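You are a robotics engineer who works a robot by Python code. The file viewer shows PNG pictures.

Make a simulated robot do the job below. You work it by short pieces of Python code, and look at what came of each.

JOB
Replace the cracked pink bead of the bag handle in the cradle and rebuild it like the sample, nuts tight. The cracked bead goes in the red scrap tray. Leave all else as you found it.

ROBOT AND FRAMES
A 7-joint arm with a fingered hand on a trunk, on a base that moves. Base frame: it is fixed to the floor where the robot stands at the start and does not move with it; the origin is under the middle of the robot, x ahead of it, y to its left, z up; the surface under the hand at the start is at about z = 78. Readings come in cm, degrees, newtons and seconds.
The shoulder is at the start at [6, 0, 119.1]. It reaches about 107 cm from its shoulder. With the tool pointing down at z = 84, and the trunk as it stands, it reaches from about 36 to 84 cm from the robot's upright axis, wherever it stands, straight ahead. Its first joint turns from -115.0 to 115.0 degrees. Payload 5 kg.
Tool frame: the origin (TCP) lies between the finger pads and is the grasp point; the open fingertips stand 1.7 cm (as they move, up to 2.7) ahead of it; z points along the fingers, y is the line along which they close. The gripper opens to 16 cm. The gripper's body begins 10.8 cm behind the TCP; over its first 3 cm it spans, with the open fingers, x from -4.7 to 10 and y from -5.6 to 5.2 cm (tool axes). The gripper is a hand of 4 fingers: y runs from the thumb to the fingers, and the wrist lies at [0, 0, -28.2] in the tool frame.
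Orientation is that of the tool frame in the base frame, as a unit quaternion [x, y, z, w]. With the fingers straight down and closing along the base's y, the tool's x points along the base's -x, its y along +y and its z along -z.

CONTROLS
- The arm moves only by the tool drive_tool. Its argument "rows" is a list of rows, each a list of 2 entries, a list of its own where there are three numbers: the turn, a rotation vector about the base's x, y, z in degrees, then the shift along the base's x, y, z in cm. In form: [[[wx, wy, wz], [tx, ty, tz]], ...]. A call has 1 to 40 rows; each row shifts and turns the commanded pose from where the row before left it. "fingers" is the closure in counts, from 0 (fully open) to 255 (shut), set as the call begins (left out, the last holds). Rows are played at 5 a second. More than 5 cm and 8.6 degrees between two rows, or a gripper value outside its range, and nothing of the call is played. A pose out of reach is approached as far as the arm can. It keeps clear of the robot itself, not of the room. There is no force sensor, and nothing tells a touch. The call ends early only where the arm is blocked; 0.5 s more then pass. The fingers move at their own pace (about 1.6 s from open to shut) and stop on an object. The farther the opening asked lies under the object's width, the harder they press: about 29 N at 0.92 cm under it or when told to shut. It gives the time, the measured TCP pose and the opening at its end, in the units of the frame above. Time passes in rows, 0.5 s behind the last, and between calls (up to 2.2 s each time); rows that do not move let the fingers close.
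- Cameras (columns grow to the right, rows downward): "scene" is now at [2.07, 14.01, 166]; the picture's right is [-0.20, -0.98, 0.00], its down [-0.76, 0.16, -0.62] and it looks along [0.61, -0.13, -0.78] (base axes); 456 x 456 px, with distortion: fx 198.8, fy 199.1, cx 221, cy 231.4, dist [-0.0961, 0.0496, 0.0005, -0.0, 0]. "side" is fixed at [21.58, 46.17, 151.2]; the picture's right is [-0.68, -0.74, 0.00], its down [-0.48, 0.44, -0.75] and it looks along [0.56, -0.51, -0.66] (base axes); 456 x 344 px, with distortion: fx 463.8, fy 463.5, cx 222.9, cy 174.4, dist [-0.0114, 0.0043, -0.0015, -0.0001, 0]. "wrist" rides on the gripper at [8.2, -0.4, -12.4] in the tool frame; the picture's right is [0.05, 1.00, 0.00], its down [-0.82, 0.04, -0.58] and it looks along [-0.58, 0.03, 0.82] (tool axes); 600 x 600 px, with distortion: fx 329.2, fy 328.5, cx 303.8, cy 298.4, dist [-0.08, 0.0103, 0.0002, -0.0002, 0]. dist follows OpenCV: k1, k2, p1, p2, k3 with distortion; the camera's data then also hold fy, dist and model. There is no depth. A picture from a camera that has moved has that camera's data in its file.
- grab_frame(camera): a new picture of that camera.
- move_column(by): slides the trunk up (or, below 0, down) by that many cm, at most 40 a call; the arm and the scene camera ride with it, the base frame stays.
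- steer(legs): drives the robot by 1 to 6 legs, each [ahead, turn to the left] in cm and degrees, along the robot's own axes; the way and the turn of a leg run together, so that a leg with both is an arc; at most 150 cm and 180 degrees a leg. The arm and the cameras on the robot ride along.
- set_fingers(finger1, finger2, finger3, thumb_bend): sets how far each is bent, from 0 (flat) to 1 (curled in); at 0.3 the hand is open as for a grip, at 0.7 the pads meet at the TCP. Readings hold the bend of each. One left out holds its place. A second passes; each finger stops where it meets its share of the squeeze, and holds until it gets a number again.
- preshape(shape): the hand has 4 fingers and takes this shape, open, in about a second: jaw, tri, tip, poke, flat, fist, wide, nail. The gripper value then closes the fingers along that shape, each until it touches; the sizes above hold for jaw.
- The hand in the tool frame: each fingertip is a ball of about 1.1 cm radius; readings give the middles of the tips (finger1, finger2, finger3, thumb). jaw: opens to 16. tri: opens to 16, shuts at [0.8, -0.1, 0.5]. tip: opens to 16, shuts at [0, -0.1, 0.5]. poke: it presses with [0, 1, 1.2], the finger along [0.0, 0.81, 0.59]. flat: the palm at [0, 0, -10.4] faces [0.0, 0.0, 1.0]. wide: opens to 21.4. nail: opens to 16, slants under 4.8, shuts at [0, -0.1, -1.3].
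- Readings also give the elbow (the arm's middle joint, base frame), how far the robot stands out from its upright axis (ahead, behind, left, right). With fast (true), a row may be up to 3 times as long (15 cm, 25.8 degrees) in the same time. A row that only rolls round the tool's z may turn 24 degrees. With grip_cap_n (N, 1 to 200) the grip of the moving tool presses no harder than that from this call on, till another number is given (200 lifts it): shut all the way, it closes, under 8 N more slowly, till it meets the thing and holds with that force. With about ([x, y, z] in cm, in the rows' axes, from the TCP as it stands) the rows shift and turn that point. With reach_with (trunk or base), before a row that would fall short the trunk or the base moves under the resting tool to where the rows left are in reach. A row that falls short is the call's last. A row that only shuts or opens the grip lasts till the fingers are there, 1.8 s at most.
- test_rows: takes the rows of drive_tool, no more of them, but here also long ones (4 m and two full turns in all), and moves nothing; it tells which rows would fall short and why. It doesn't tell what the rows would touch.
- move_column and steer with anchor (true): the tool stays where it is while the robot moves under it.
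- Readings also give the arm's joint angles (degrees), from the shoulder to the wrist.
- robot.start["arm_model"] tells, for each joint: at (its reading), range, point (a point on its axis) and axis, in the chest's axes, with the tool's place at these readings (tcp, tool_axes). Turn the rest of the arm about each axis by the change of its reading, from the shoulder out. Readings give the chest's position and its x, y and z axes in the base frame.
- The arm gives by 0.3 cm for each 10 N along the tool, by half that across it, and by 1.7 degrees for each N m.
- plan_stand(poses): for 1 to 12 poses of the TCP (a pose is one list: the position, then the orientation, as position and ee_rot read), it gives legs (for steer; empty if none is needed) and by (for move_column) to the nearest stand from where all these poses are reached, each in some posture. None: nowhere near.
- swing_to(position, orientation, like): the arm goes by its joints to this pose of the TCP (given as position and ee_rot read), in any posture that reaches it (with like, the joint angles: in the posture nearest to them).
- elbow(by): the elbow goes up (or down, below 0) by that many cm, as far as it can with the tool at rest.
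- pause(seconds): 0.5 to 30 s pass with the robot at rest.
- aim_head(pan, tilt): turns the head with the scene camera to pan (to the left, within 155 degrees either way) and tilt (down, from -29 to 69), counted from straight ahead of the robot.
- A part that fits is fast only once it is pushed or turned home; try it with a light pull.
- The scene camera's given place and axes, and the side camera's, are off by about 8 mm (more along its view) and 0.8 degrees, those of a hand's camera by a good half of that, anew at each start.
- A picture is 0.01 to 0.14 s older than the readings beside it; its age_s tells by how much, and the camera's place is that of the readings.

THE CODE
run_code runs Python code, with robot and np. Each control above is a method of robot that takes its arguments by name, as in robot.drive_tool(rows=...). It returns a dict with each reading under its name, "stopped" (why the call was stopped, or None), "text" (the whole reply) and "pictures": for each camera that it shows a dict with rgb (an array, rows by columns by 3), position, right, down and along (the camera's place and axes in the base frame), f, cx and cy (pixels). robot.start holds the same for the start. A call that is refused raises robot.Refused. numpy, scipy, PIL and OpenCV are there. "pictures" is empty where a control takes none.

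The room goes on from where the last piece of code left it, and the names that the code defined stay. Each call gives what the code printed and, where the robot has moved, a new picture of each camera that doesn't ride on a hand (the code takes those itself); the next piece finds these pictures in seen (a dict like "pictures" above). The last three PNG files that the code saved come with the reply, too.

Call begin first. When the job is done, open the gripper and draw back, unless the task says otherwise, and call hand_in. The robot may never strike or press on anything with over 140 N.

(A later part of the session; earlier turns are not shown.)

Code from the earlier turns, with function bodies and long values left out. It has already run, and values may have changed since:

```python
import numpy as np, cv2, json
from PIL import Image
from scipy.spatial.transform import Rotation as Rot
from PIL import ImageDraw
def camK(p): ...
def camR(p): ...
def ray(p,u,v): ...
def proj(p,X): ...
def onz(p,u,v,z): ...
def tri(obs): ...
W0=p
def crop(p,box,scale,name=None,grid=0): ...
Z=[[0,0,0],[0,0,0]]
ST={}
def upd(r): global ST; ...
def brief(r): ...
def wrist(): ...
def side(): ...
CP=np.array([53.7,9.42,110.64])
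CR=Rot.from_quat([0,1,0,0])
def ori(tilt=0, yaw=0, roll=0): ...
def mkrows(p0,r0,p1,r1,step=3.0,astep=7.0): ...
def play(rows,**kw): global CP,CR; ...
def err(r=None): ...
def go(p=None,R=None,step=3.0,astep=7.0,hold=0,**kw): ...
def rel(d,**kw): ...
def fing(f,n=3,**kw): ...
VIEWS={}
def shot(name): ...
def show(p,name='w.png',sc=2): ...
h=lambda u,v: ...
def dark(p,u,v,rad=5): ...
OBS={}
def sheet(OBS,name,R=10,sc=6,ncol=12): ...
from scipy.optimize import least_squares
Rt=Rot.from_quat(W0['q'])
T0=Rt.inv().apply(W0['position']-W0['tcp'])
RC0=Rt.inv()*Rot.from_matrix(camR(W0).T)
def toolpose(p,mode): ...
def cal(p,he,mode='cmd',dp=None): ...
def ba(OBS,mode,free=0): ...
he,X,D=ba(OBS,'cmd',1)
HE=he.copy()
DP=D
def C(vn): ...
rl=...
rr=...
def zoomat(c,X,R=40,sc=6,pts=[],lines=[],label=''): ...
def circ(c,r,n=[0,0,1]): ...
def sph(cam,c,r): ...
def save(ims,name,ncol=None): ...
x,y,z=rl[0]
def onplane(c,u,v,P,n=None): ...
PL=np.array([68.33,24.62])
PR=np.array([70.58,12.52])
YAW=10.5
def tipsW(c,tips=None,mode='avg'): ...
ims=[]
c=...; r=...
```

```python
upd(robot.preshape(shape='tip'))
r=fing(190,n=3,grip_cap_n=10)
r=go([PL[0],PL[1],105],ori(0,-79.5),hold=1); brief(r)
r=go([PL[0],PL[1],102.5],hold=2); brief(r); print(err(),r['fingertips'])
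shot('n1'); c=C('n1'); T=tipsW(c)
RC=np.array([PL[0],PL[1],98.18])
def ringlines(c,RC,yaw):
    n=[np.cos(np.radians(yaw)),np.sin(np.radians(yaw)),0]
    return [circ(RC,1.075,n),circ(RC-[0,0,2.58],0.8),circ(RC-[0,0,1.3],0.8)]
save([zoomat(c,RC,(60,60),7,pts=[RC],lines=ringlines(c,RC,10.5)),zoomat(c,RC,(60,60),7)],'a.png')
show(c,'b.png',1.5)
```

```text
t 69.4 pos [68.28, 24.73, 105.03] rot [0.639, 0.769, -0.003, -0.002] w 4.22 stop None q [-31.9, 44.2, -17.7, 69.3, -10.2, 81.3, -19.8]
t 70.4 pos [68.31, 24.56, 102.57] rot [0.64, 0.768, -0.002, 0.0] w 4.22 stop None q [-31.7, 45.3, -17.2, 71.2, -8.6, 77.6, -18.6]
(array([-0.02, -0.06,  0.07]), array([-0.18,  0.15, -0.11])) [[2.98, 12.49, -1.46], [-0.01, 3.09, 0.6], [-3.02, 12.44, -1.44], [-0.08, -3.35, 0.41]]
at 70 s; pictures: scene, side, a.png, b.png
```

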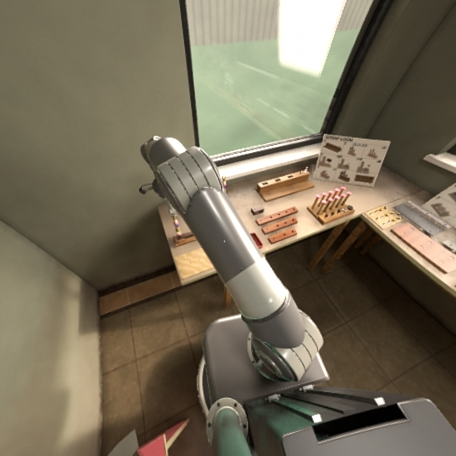

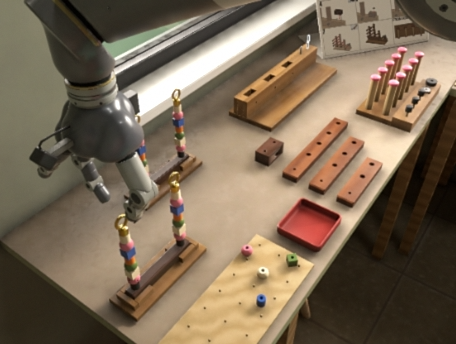

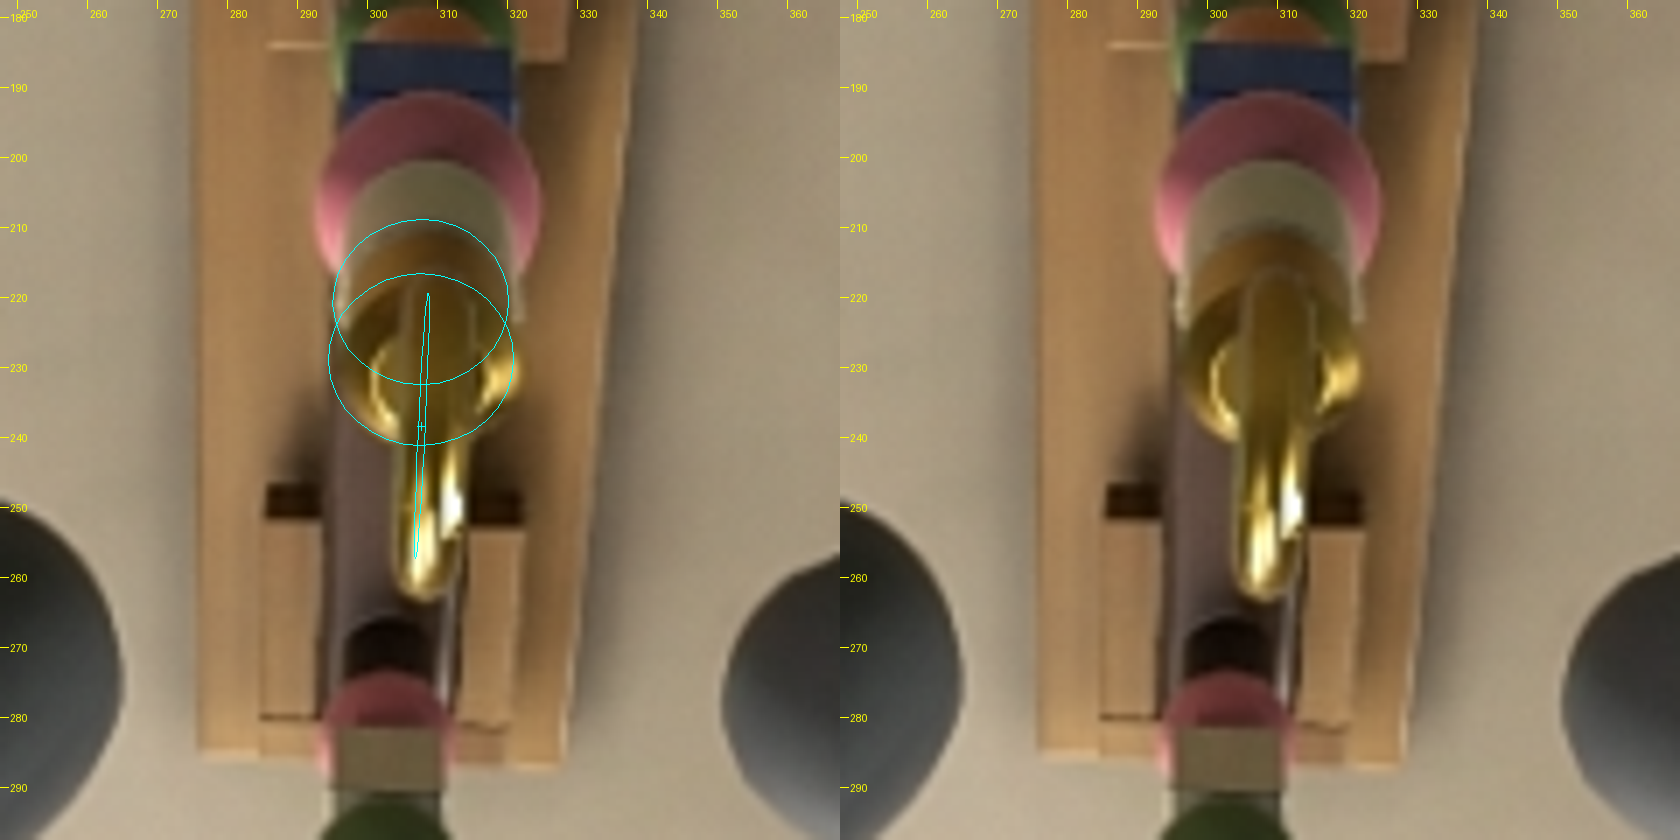

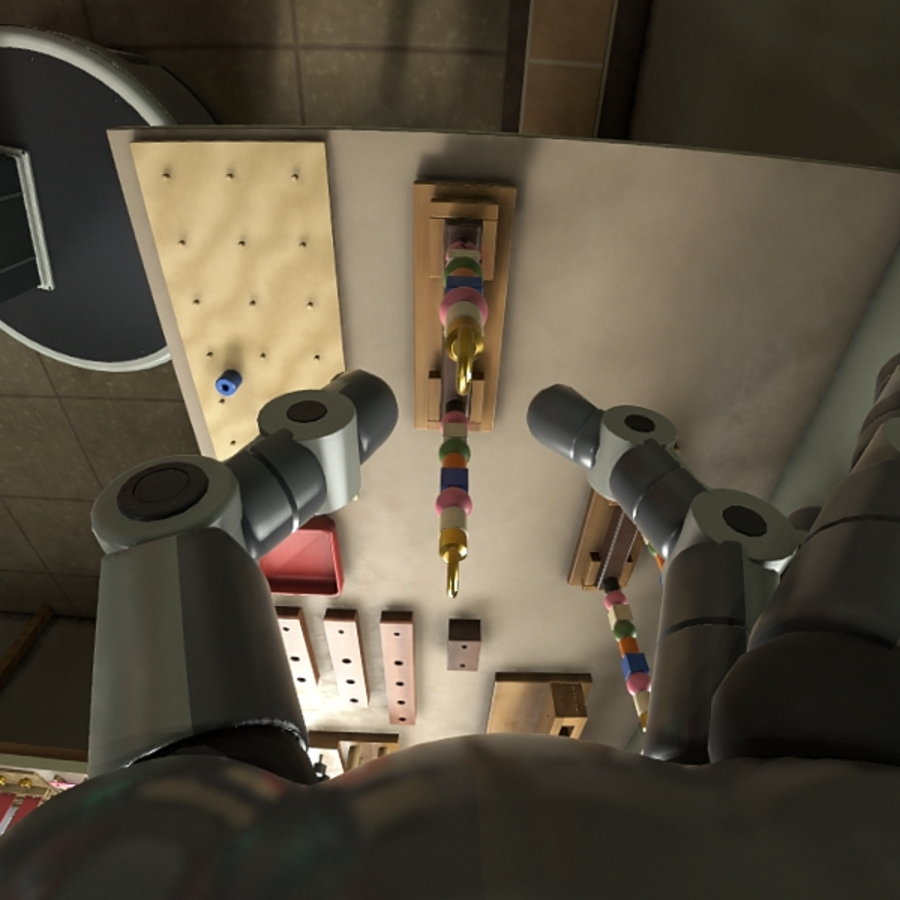

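```python
PL=np.array([68.38,24.59]); RC=np.array([PL[0],PL[1],98.18])
r=go([PL[0],PL[1],98.68],step=1.5,hold=1); brief(r)
r=fing(222,n=3,grip_cap_n=6)
shot('n2'); c=C('n2'); T=tipsW(c); print(err(),r['gripper_width'],r['fingertips'])
a=zoomat(c,RC,(80,80),5,pts=[RC,T[1],T[3]],lines=ringlines(c,RC,10.5))
r=fing(255,n=6,grip_cap_n=6)
shot('n3'); c=C('n3'); T=tipsW(c); print(err(),r['gripper_width'],r['fingertips'])
b=zoomat(c,RC,(80,80),5,pts=[RC,T[1],T[3]])
save([a,b],'a.png')
```

```text
t 71.5 pos [68.28, 24.52, 98.77] rot [0.64, 0.768, -0.001, -0.001] w 4.22 stop None q [-31.3, 47.7, -16.4, 72.5, -6.5, 72.8, -17.2]
(array([-0.08, -0.06,  0.08]), array([-0.18,  0.15, -0.11])) 1.95 [[3.04, 12.08, -1.02], [0.06, 2.03, 0.61], [-3.01, 12.62, -1.61], [-0.02, -2.3, 0.4]]
(array([-0.06, -0.06,  0.08]), array([-0.09,  0.07, -0.11])) 0.0 [[3.05, 10.5, -0.02], [0.03, 0.92, 0.69], [-3.0, 9.89, 0.23], [-0.07, -1.22, 0.35]]
at 76 s; pictures: scene, side, a.png
```

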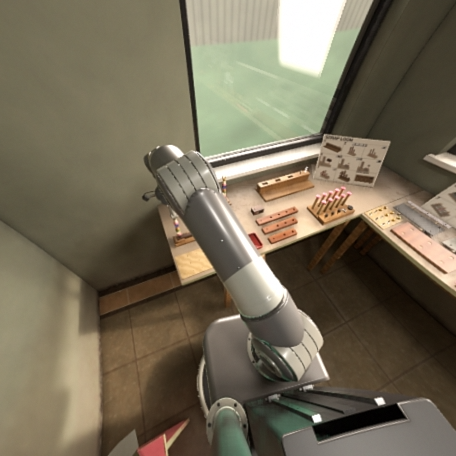

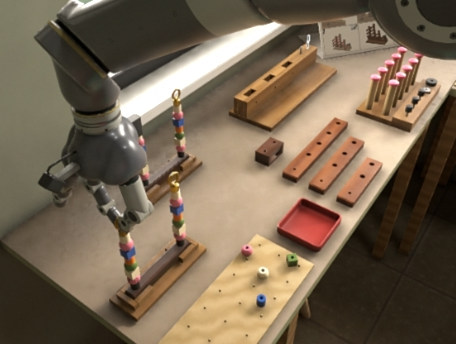

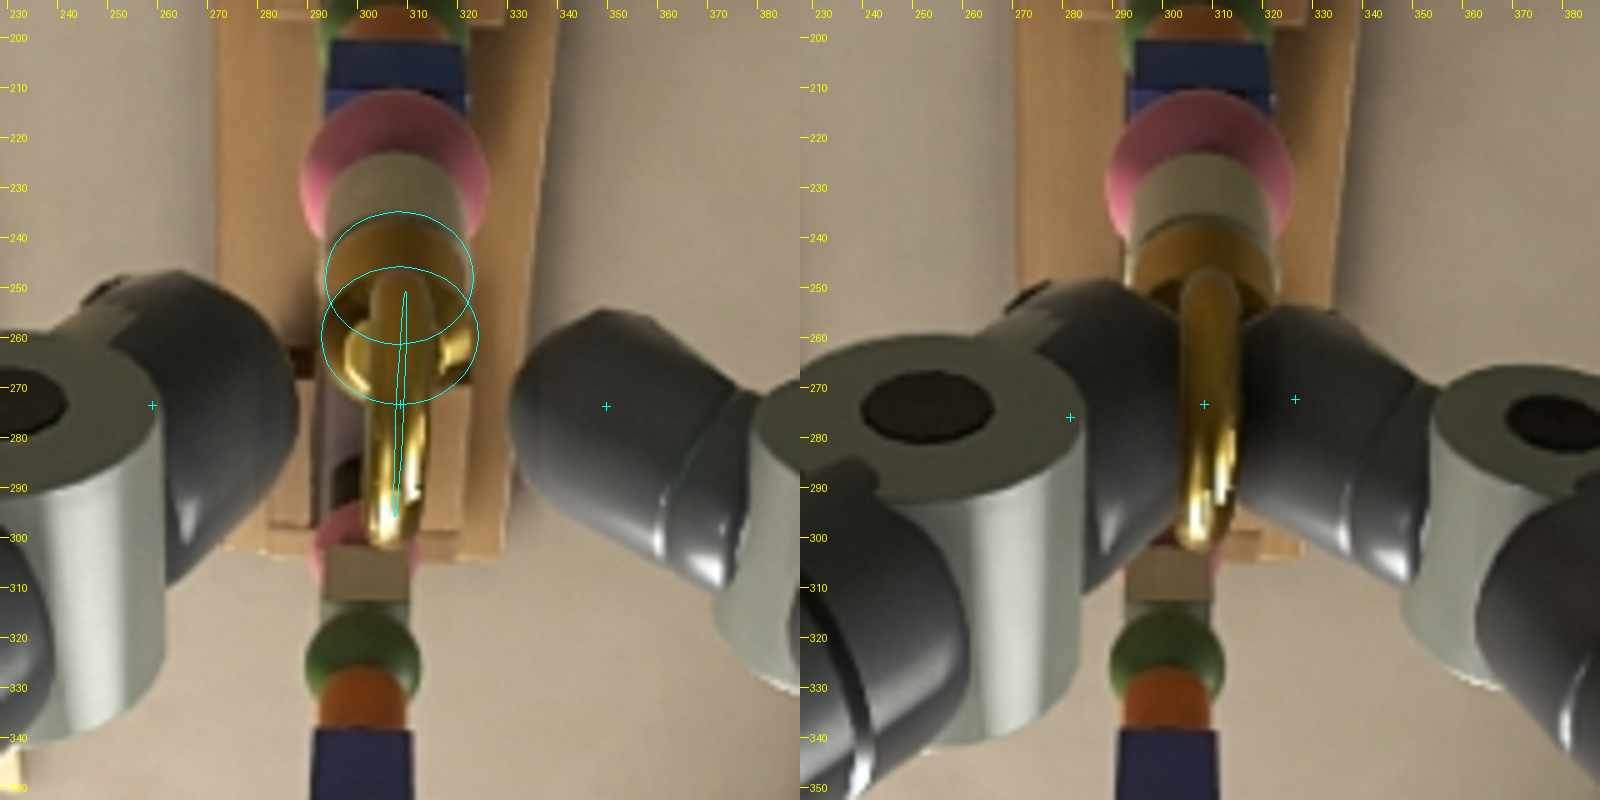

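```python
def yawof(R=None):
    R=R or CR; v=R.apply([0,1,0]); return np.degrees(np.arctan2(-v[0],v[1]))
def turn(d,astep=4,dz=0,hold=1,**kw):
    n=int(np.ceil(abs(d)/astep)); return play([[[0,0,d/n],[0,0,dz/n]]]*n+[Z]*hold,**kw)
def stat(tag=''):
    e=err(); print(tag,'yaw %.1f'%yawof(),'cp',CP,'e',e[0],e[1],'w',ST['gripper_width'],'tips',ST['fingertips'][1],ST['fingertips'][3],'q7',ST['joint angles'][6])
r=fing(255,n=3,grip_cap_n=20); stat()
ims=[]
for i in range(3):
    turn(10,astep=2.5); stat()
    shot('t'); c=C('t')
    ims.append(zoomat(c,RC+[0,0,-3],(70,110),4,pts=[RC,[PL[0],PL[1],81.2],[PR[0],PR[1],81.2]]))
save(ims,'a.png')
```

```text
yaw -79.5 cp [68.38 24.59 98.68] e [0.02 0.01 0.14] [ 0.03 -0.32 -0.04] w 0.0 tips [-0.05, 0.71, 0.5] [0.01, -1.13, 0.41] q7 -16.8
 yaw -69.5 cp [68.38 24.59 98.68] e [0.06 0.04 0.15] [-0.14 -0.6  -0.3 ] w 0.0 tips [-0.05, 0.71, 0.5] [0.01, -1.13, 0.41] q7 -25.1
 yaw -59.5 cp [68.38 24.59 98.68] e [-0.01  0.04  0.16] [ 0.13 -0.47 -0.4 ] w 0.0 tips [-0.05, 0.71, 0.5] [0.01, -1.13, 0.41] q7 -33.9
 yaw -49.5 cp [68.38 24.59 98.68] e [-0.02  0.04  0.18] [ 0.11 -0.3  -0.45] w 0.0 tips [-0.05, 0.71, 0.5] [0.01, -1.13, 0.41] q7 -42.8
at 80 s; pictures: scene, side, a.png
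```

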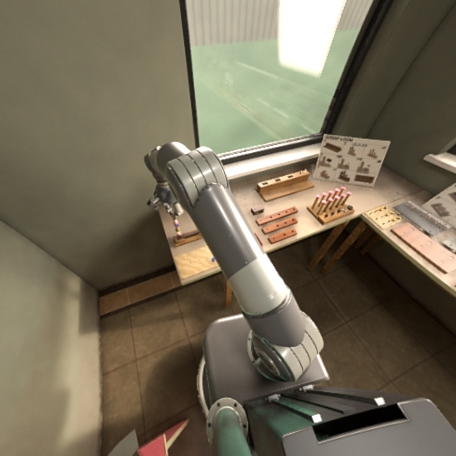

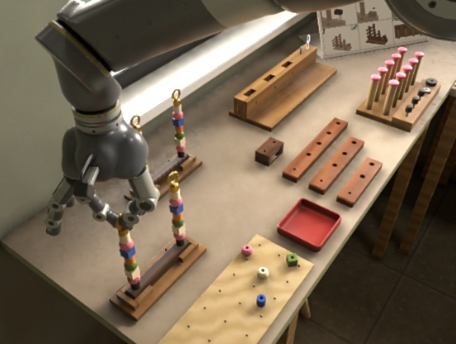

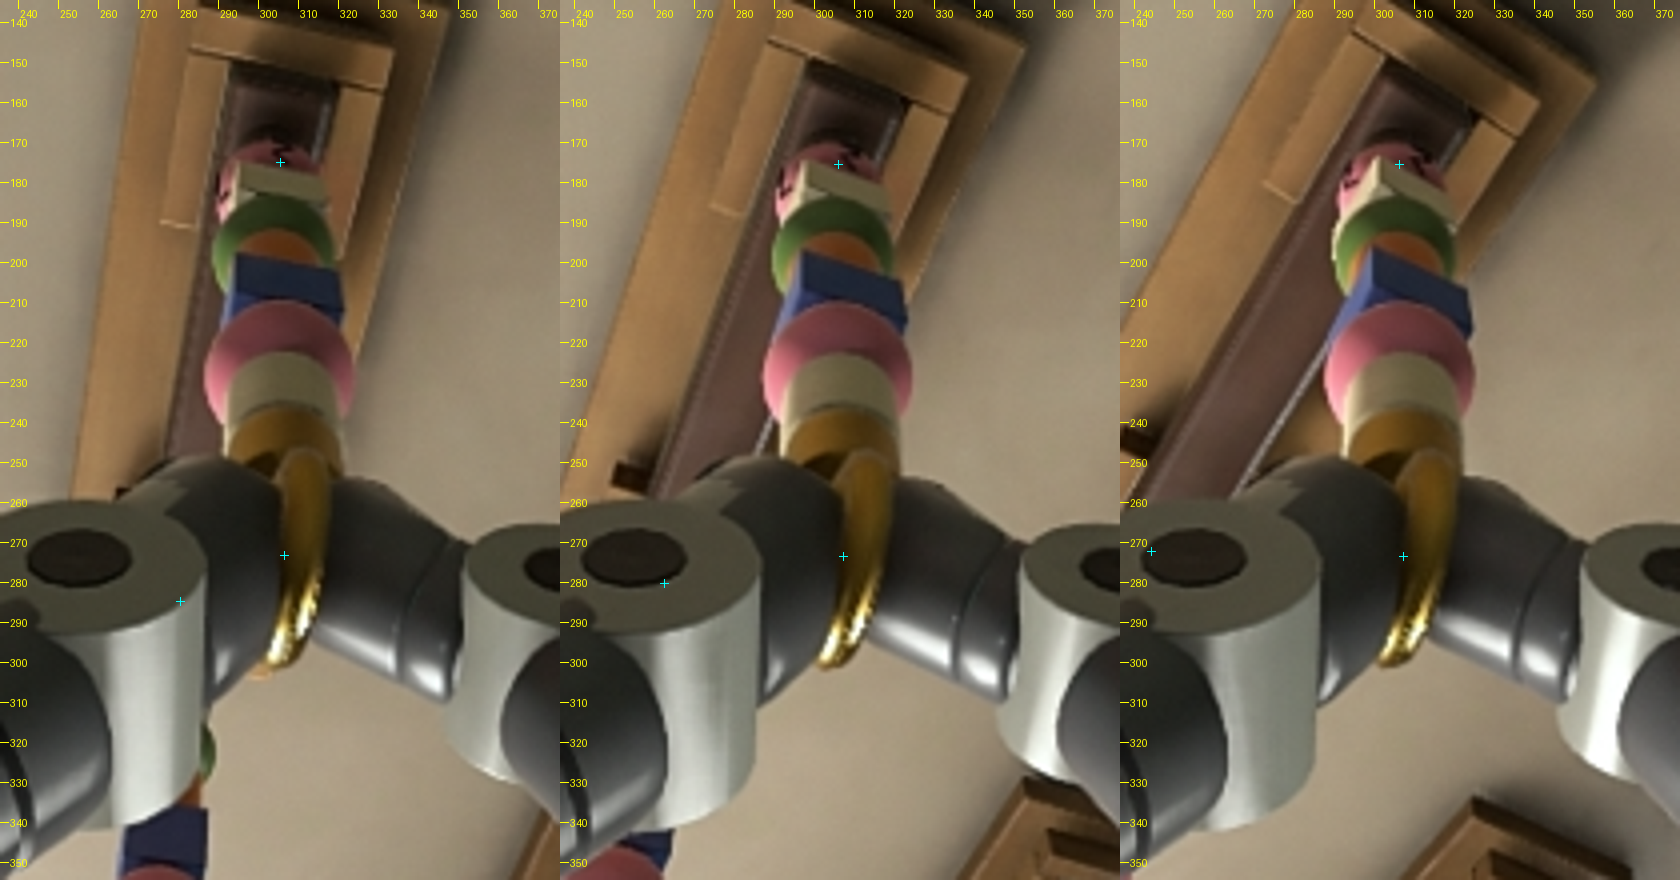

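```python
ims=[]
for i in range(4):
    turn(30,astep=4); stat()
    shot('t'); c=C('t')
    ims.append(zoomat(c,RC+[0,0,-3],(55,110),4,pts=[RC,[PL[0],PL[1],81.2],[PR[0],PR[1],81.2]]))
save(ims,'a.png')
```

```text
yaw -19.5 cp [68.38 24.59 98.68] e [-0.01  0.07  0.33] [ 0.19 -0.26 -0.08] w 0.0 tips [-0.05, 0.71, 0.5] [0.01, -1.13, 0.41] q7 -70.0
 yaw 10.5 cp [68.38 24.59 98.68] e [-0.12  0.02  0.13] [ 0.81 -0.04 -0.06] w 0.0 tips [-0.05, 0.71, 0.5] [0.01, -1.13, 0.41] q7 -97.3
 yaw 40.5 cp [68.38 24.59 98.68] e [-0.12  0.11  0.3 ] [ 0.61  0.35 -0.  ] w 0.0 tips [-0.05, 0.71, 0.5] [0.01, -1.13, 0.41] q7 -124.2
 yaw 70.5 cp [68.38 24.59 98.68] e [-0.16  0.06  0.31] [ 0.36  0.68 -0.29] w 0.0 tips [-0.05, 0.71, 0.5] [0.0, -1.01, 0.38] q7 -151.4
at 88 s; pictures: scene, side, a.png
```

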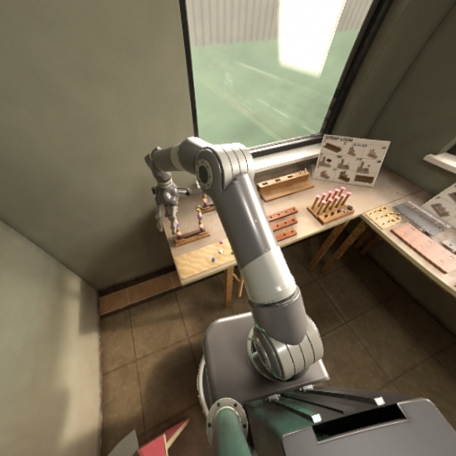

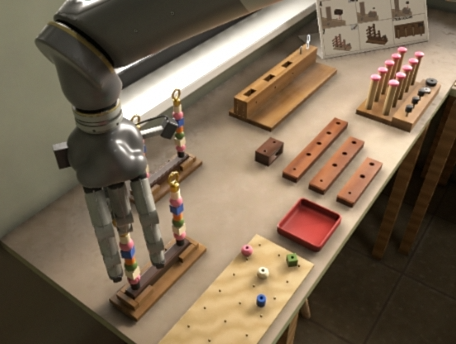

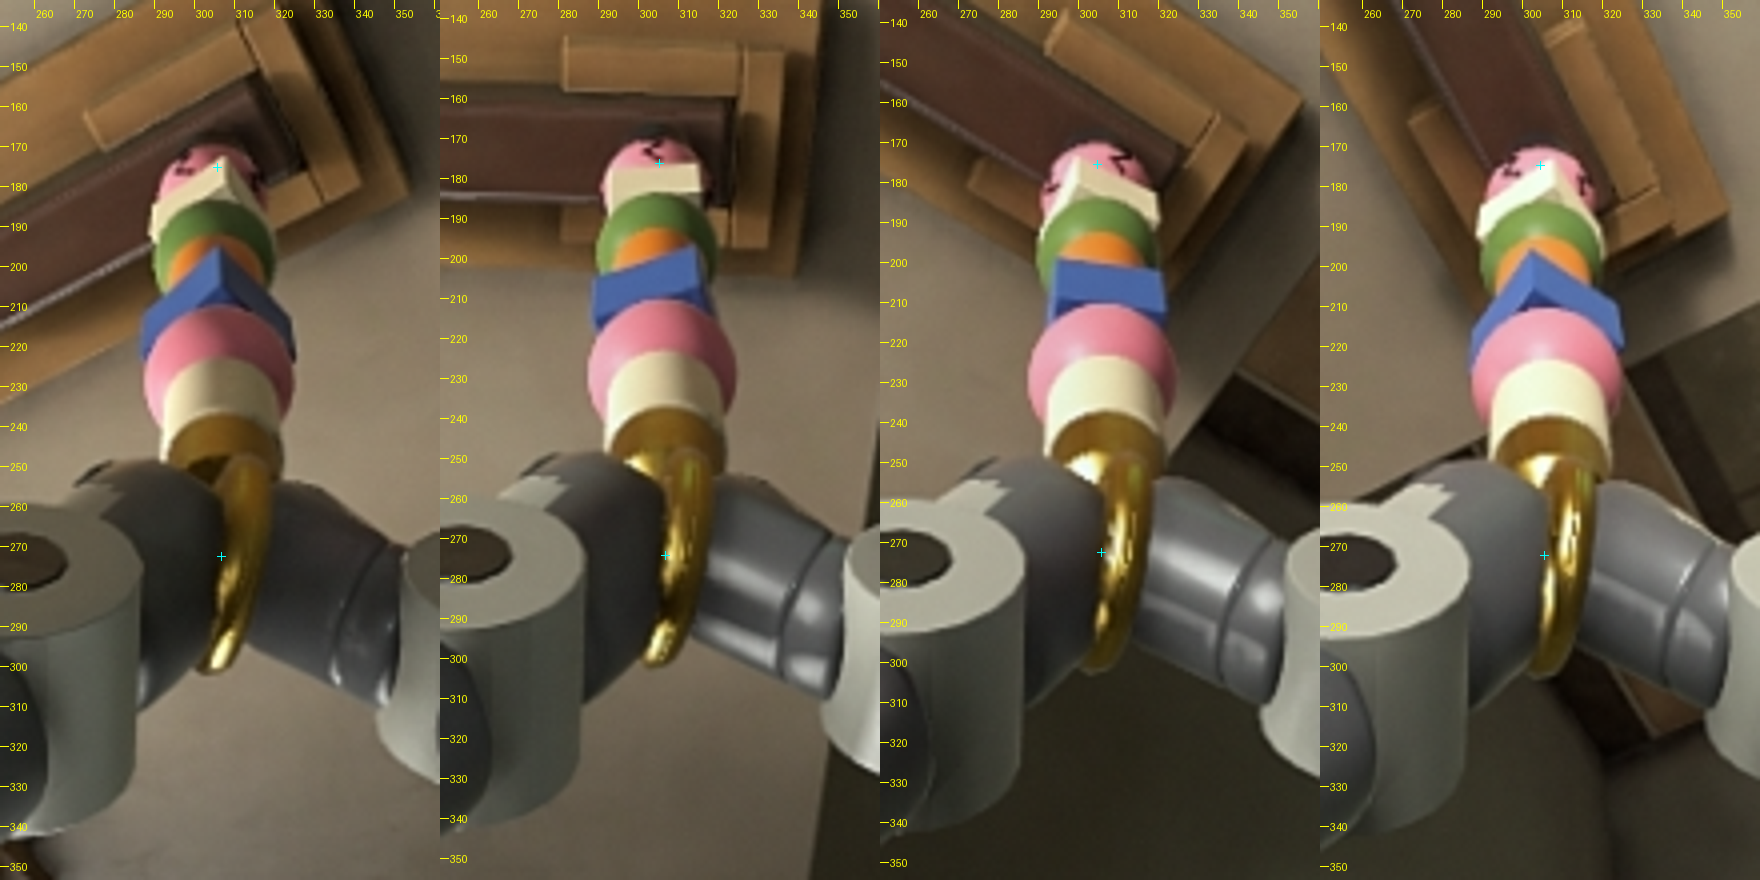

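```python
rel([0,0,0.25],hold=2); stat()
fing(255,n=3,grip_cap_n=6); stat()
fing(190,n=4); stat()
shot('n4'); c=C('n4'); a=zoomat(c,RC,(60,60),6,pts=[RC],lines=ringlines(c,RC,10.5+145))
rel([0,0,4.5]); go([62,23.4,104],ori(10,YAW)); go([61,23.2,96.5],ori(50,YAW),hold=2); stat()
shot('n5'); c=C('n5'); b=zoomat(c,RC-[0,0,1],(60,60),6,pts=[RC,RC-[0,0,2.58]])
save([a,b],'a.png'); show(c,'b.png',1.5)
```

```text
yaw 70.5 cp [68.38 24.59 98.93] e [-0.16  0.01 -0.07] [0.52 0.65 0.03] w 0.0 tips [-0.05, 0.71, 0.5] [0.0, -1.01, 0.38] q7 -151.9
 yaw 70.5 cp [68.38 24.59 98.93] e [-0.04 -0.09 -0.11] [ 0.34  0.52 -0.04] w 0.0 tips [-0.01, 0.8, 0.54] [-0.08, -1.11, 0.38] q7 -151.6
 yaw 70.5 cp [68.38 24.59 98.93] e [-0.08 -0.04 -0.08] [0.19 0.13 0.12] w 4.01 tips [-0.04, 3.1, 0.59] [-0.02, -3.3, 0.4] q7 -151.4
 yaw 10.5 cp [61.  23.2 96.5] e [ 0.11 -0.06 -0.02] [-0.03  0.11  0.13] w 4.03 tips [-0.04, 3.1, 0.59] [-0.02, -3.3, 0.4] q7 -38.5
at 97 s; pictures: scene, side, a.png, b.png
```

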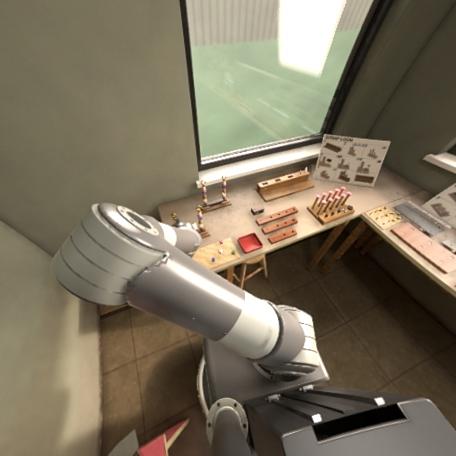

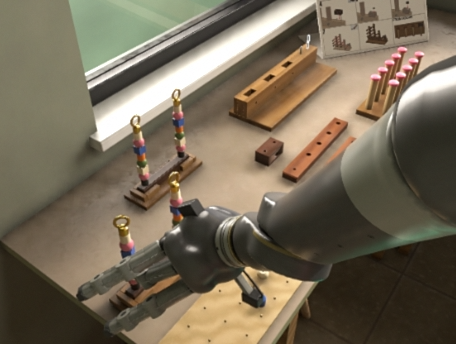

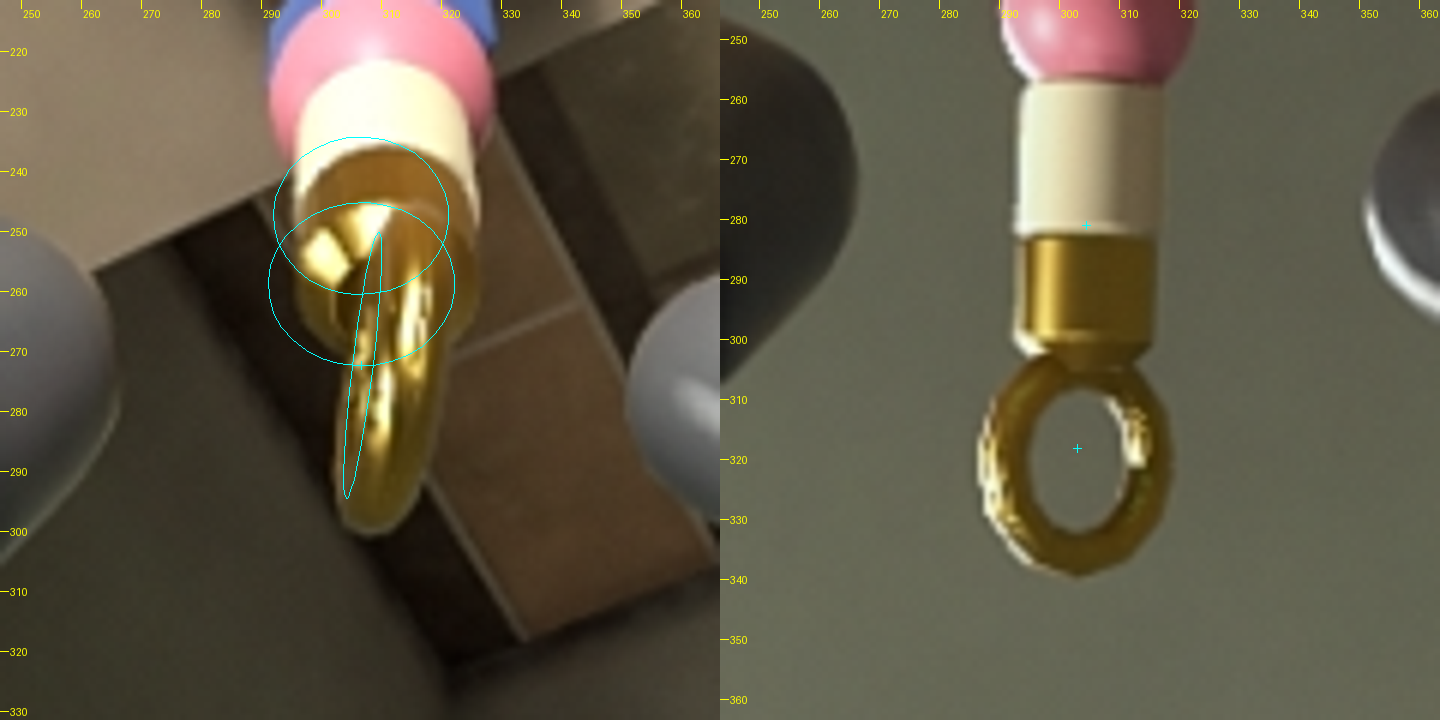

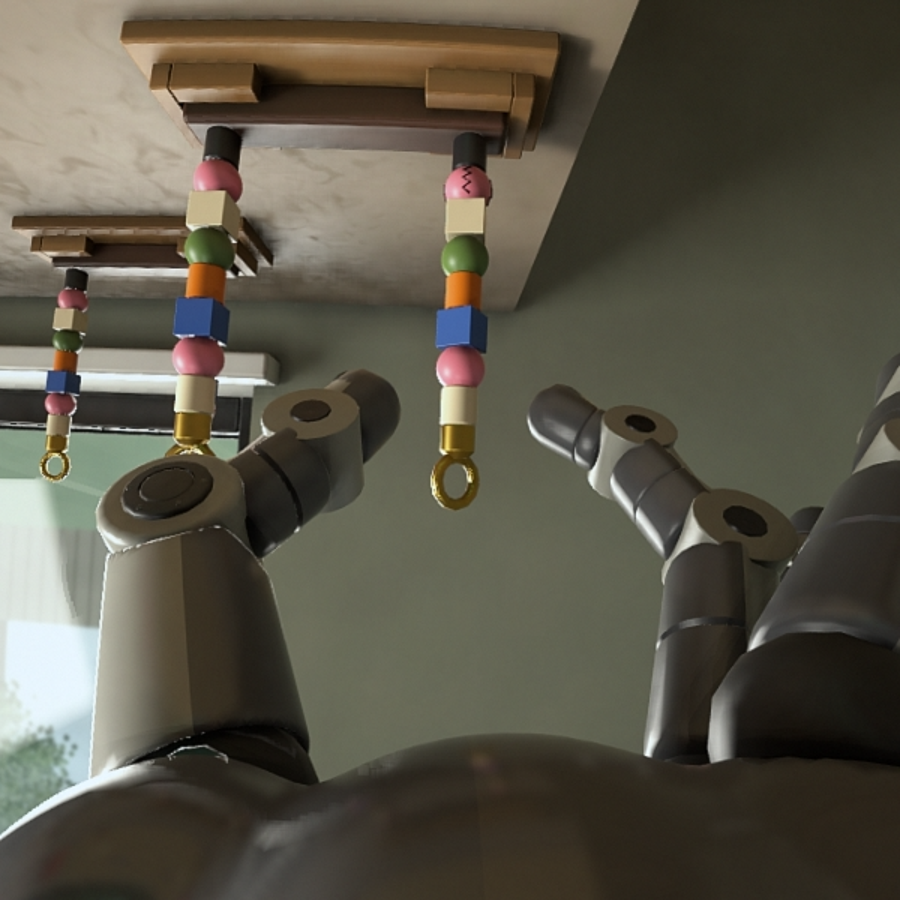

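```python
PL=np.array([68.31,24.61]); RC=np.array([PL[0],PL[1],98.33])
go([62,23.4,104],ori(10,YAW)); go([PL[0],PL[1],103.5],ori(0,-40)); go(R=ori(0,-114.5)); 
go([PL[0],PL[1],98.85],step=1.5,hold=1); fing(222,n=2,grip_cap_n=6); stat()
shot('n6'); c=C('n6'); a=zoomat(c,RC,(60,60),6,pts=[RC],lines=ringlines(c,RC,155.5))
fing(255,n=6,grip_cap_n=6); stat()
shot('t'); c=C('t'); b=zoomat(c,RC,(60,60),6,pts=[RC])
save([a,b],'a.png')
```

```text
yaw -114.5 cp [68.31 24.61 98.85] e [ 0.04 -0.01  0.09] [ 0.06 -0.1  -0.09] w 2.14 tips [-0.04, 2.11, 0.61] [0.06, -2.33, 0.36] q7 18.1
 yaw -114.5 cp [68.31 24.61 98.85] e [0.13 0.04 0.13] [ 0.06 -0.1  -0.09] w 0.0 tips [0.0, 0.91, 0.59] [-0.03, -1.28, 0.43] q7 18.2
at 109 s; pictures: scene, side, a.png
```

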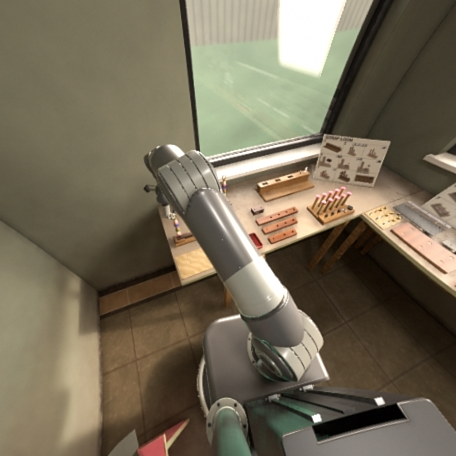

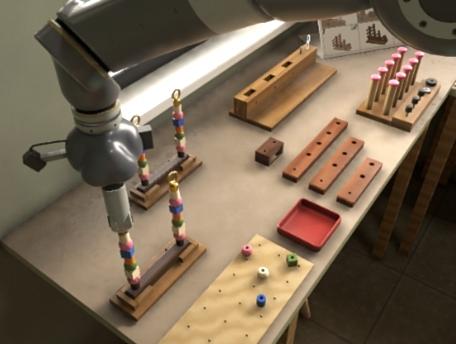

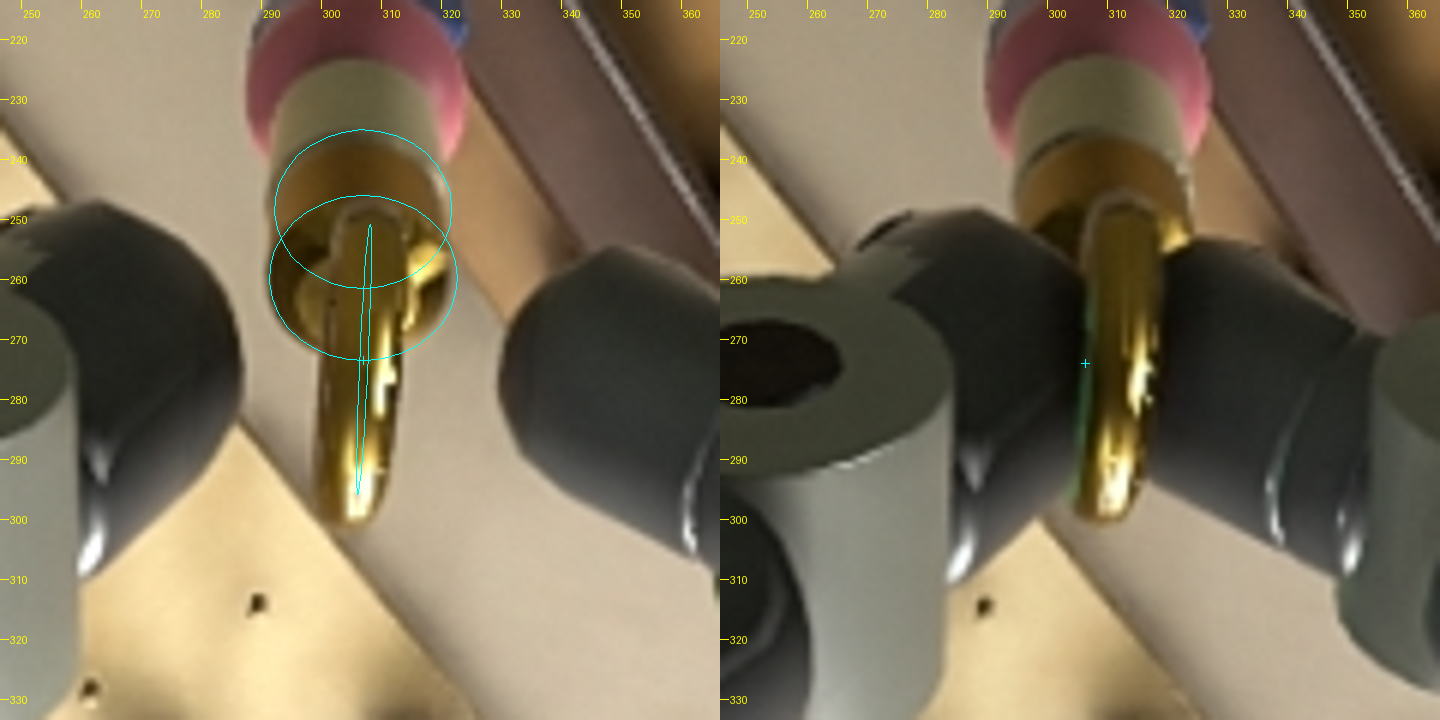

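```python
def ydir(yaw): return np.array([-np.sin(np.radians(yaw)),np.cos(np.radians(yaw)),0])
def xdir(yaw): return np.array([np.cos(np.radians(yaw)),np.sin(np.radians(yaw)),0])   # forward (= -tool x)
def stroke(y1,z1,P=None,off=0.12,astep=6,hold=1,**kw):
    P=PL if P is None else P
    y0=yawof(); 
    if y0>120: y0-=360
    n=int(np.ceil(abs(y1-y0)/astep)); rows=[]; p=CP.copy(); z0=CP[2]
    for i in range(1,n+1):
        y=y0+(y1-y0)*i/n; q=np.array([P[0],P[1],z0+(z1-z0)*i/n])-off*ydir(y)
        rows.append([[0,0,(y1-y0)/n],(q-p).tolist()]); p=q
    return play(rows+[Z]*hold,**kw)
ims=[]
for y,z in [(-70,98.92),(-20,98.96),(25,99.0),(70,99.04)]:
    stroke(y,z,grip_cap_n=8); stat(); shot('t'); c=C('t'); ims.append(zoomat(c,RC+[0,0,-2],(45,80),5,pts=[RC]))
save(ims,'a.png')
```

```text
yaw -70.0 cp [68.2  24.57 98.92] e [ 0.    0.08 -0.03] [ 0.13  0.19 -0.21] w 0.0 tips [0.0, 0.91, 0.59] [0.0, -1.16, 0.43] q7 -20.7
 yaw -20.0 cp [68.27 24.5  98.96] e [ 0.08 -0.16 -0.06] [ 0.09 -0.13  0.19] w 0.0 tips [0.0, 0.91, 0.59] [-0.02, -1.23, 0.39] q7 -65.7
 yaw 25.0 cp [68.36 24.5  99.  ] e [-0.01 -0.18 -0.07] [ 0.22  0.05 -0.04] w 0.0 tips [0.0, 0.91, 0.59] [-0.02, -1.23, 0.39] q7 -106.2
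 yaw 70.0 cp [68.42 24.57 99.04] e [ 0.11 -0.04  0.08] [ 0.16 -0.03 -0.04] w 0.0 tips [0.0, 0.91, 0.59] [-0.02, -1.23, 0.39] q7 -148.6
at 118 s; pictures: scene, side, a.png
```

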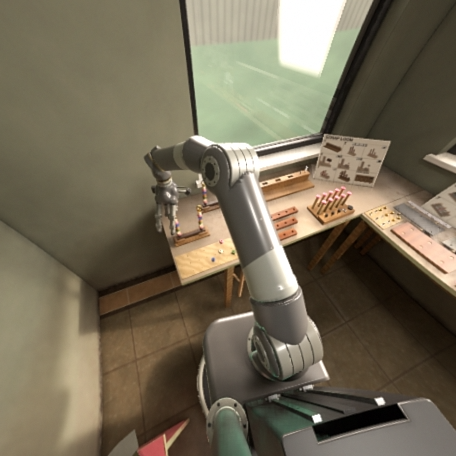

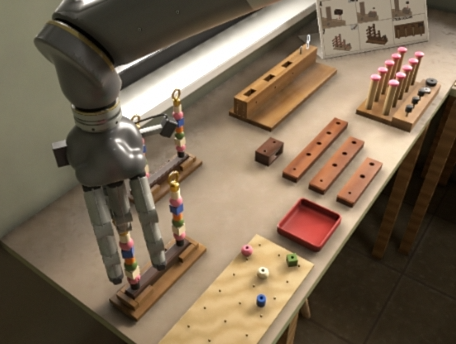

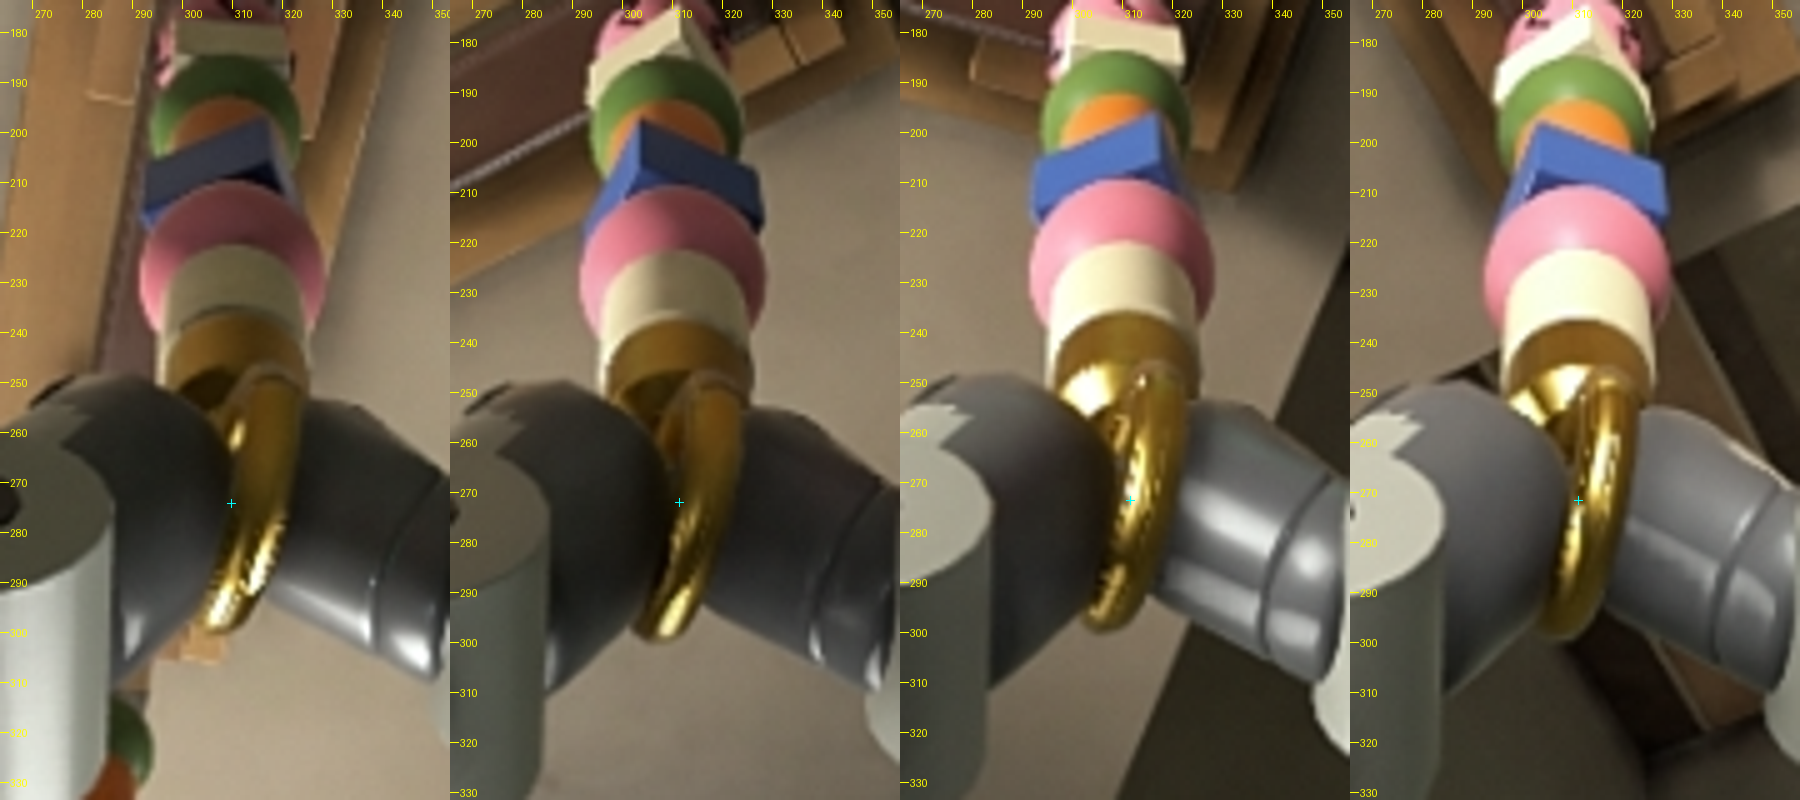

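```python
def pulltest(d=0.4):
    shot('pa'); a=C('pa')
    rel([0,0,d],step=0.2,hold=1); stat(); shot('pb'); b=C('pb')
    save([np.array(crop(x,(260,130,360,310),6,grid=10)) for x in (a,b)]+[np.clip(128+2*(np.array(crop(a,(260,130,360,310),6)).astype(int)-np.array(crop(b,(260,130,360,310),6))),0,255).astype(np.uint8)],'a.png')
pulltest()
```

```text
yaw 70.0 cp [68.42 24.57 99.44] e [0.05 0.09 0.02] [ 0.25  0.04 -0.11] w 0.0 tips [0.0, 0.91, 0.59] [0.0, -1.13, 0.36] q7 -148.6
at 119 s; pictures: scene, side, a.png
```

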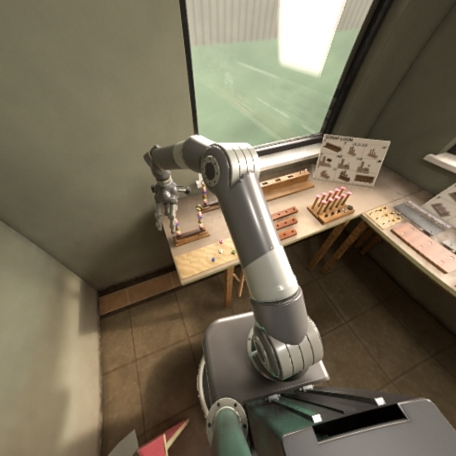

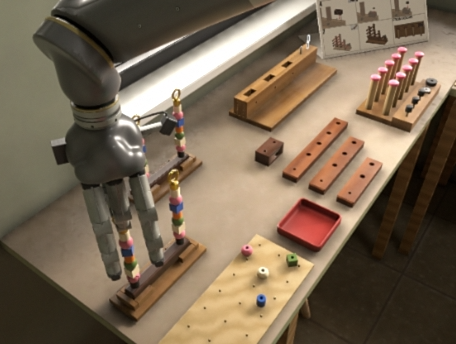

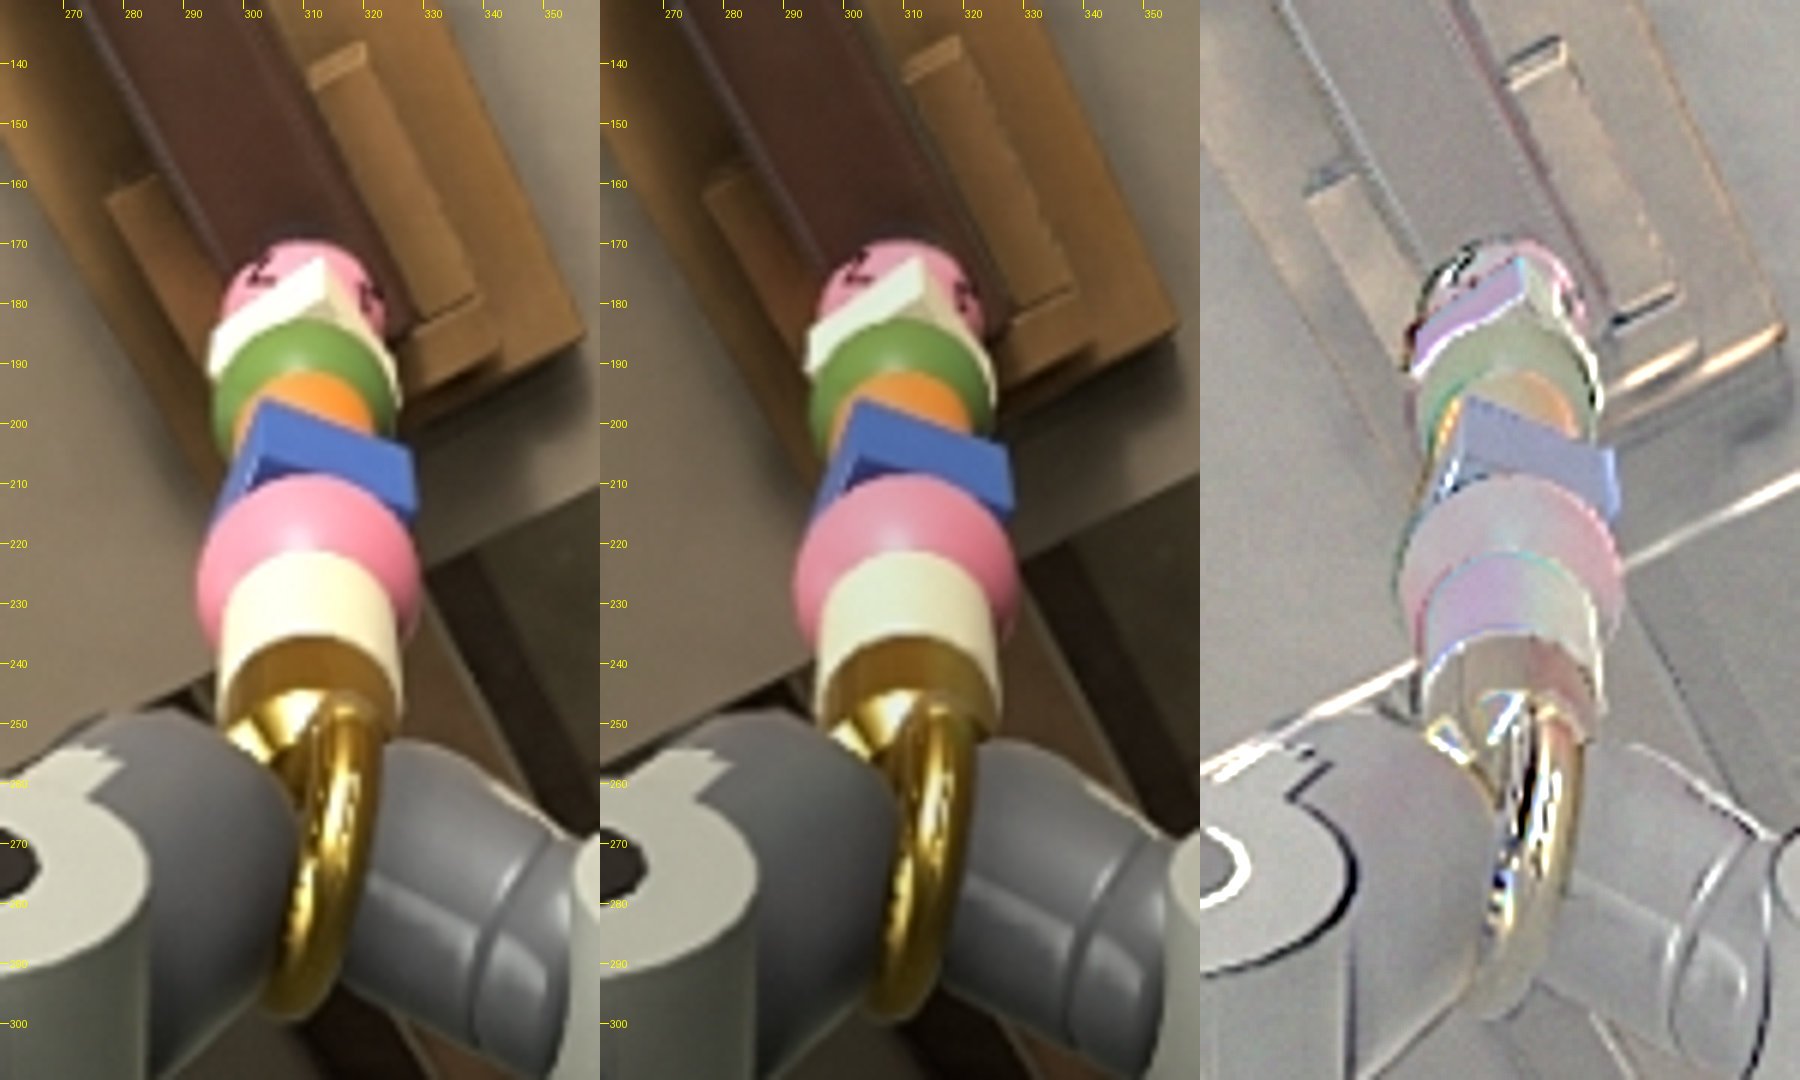

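```python
rel([0,0,-0.5],step=0.2,hold=1); stat()
fing(190,n=4); stat()
shot('n7'); c=C('n7'); a=zoomat(c,RC,(60,60),6,pts=[RC],lines=ringlines(c,RC,10.5+321))
rel([0,0,4.5]); go([62,23.4,104],ori(10,YAW)); go([63,23.6,96.3],ori(55,YAW),hold=2); stat()
shot('n8'); c=C('n8'); RC0_=np.array([PL[0],PL[1],98.18]); b=zoomat(c,RC0_-[0,0,1],(60,60),6,pts=[RC0_,RC0_-[0,0,2.58]])
save([a,b],'a.png'); show(c,'b.png',1.5)
```

```text
yaw 70.0 cp [68.42 24.57 98.94] e [0.06 0.11 0.02] [ 0.25  0.04 -0.11] w 0.0 tips [0.0, 0.91, 0.59] [0.0, -1.32, 0.43] q7 -148.4
 yaw 70.0 cp [68.42 24.57 98.94] e [-0.02 -0.11  0.01] [ 0.16 -0.03 -0.11] w 4.01 tips [-0.08, 3.08, 0.64] [0.0, -3.24, 0.39] q7 -148.3
 yaw 10.5 cp [63.  23.6 96.3] e [-0.08  0.05  0.04] [-0.29  0.09  0.22] w 3.98 tips [-0.08, 3.08, 0.64] [0.0, -3.24, 0.39] q7 -28.0
at 128 s; pictures: scene, side, a.png, b.png
```

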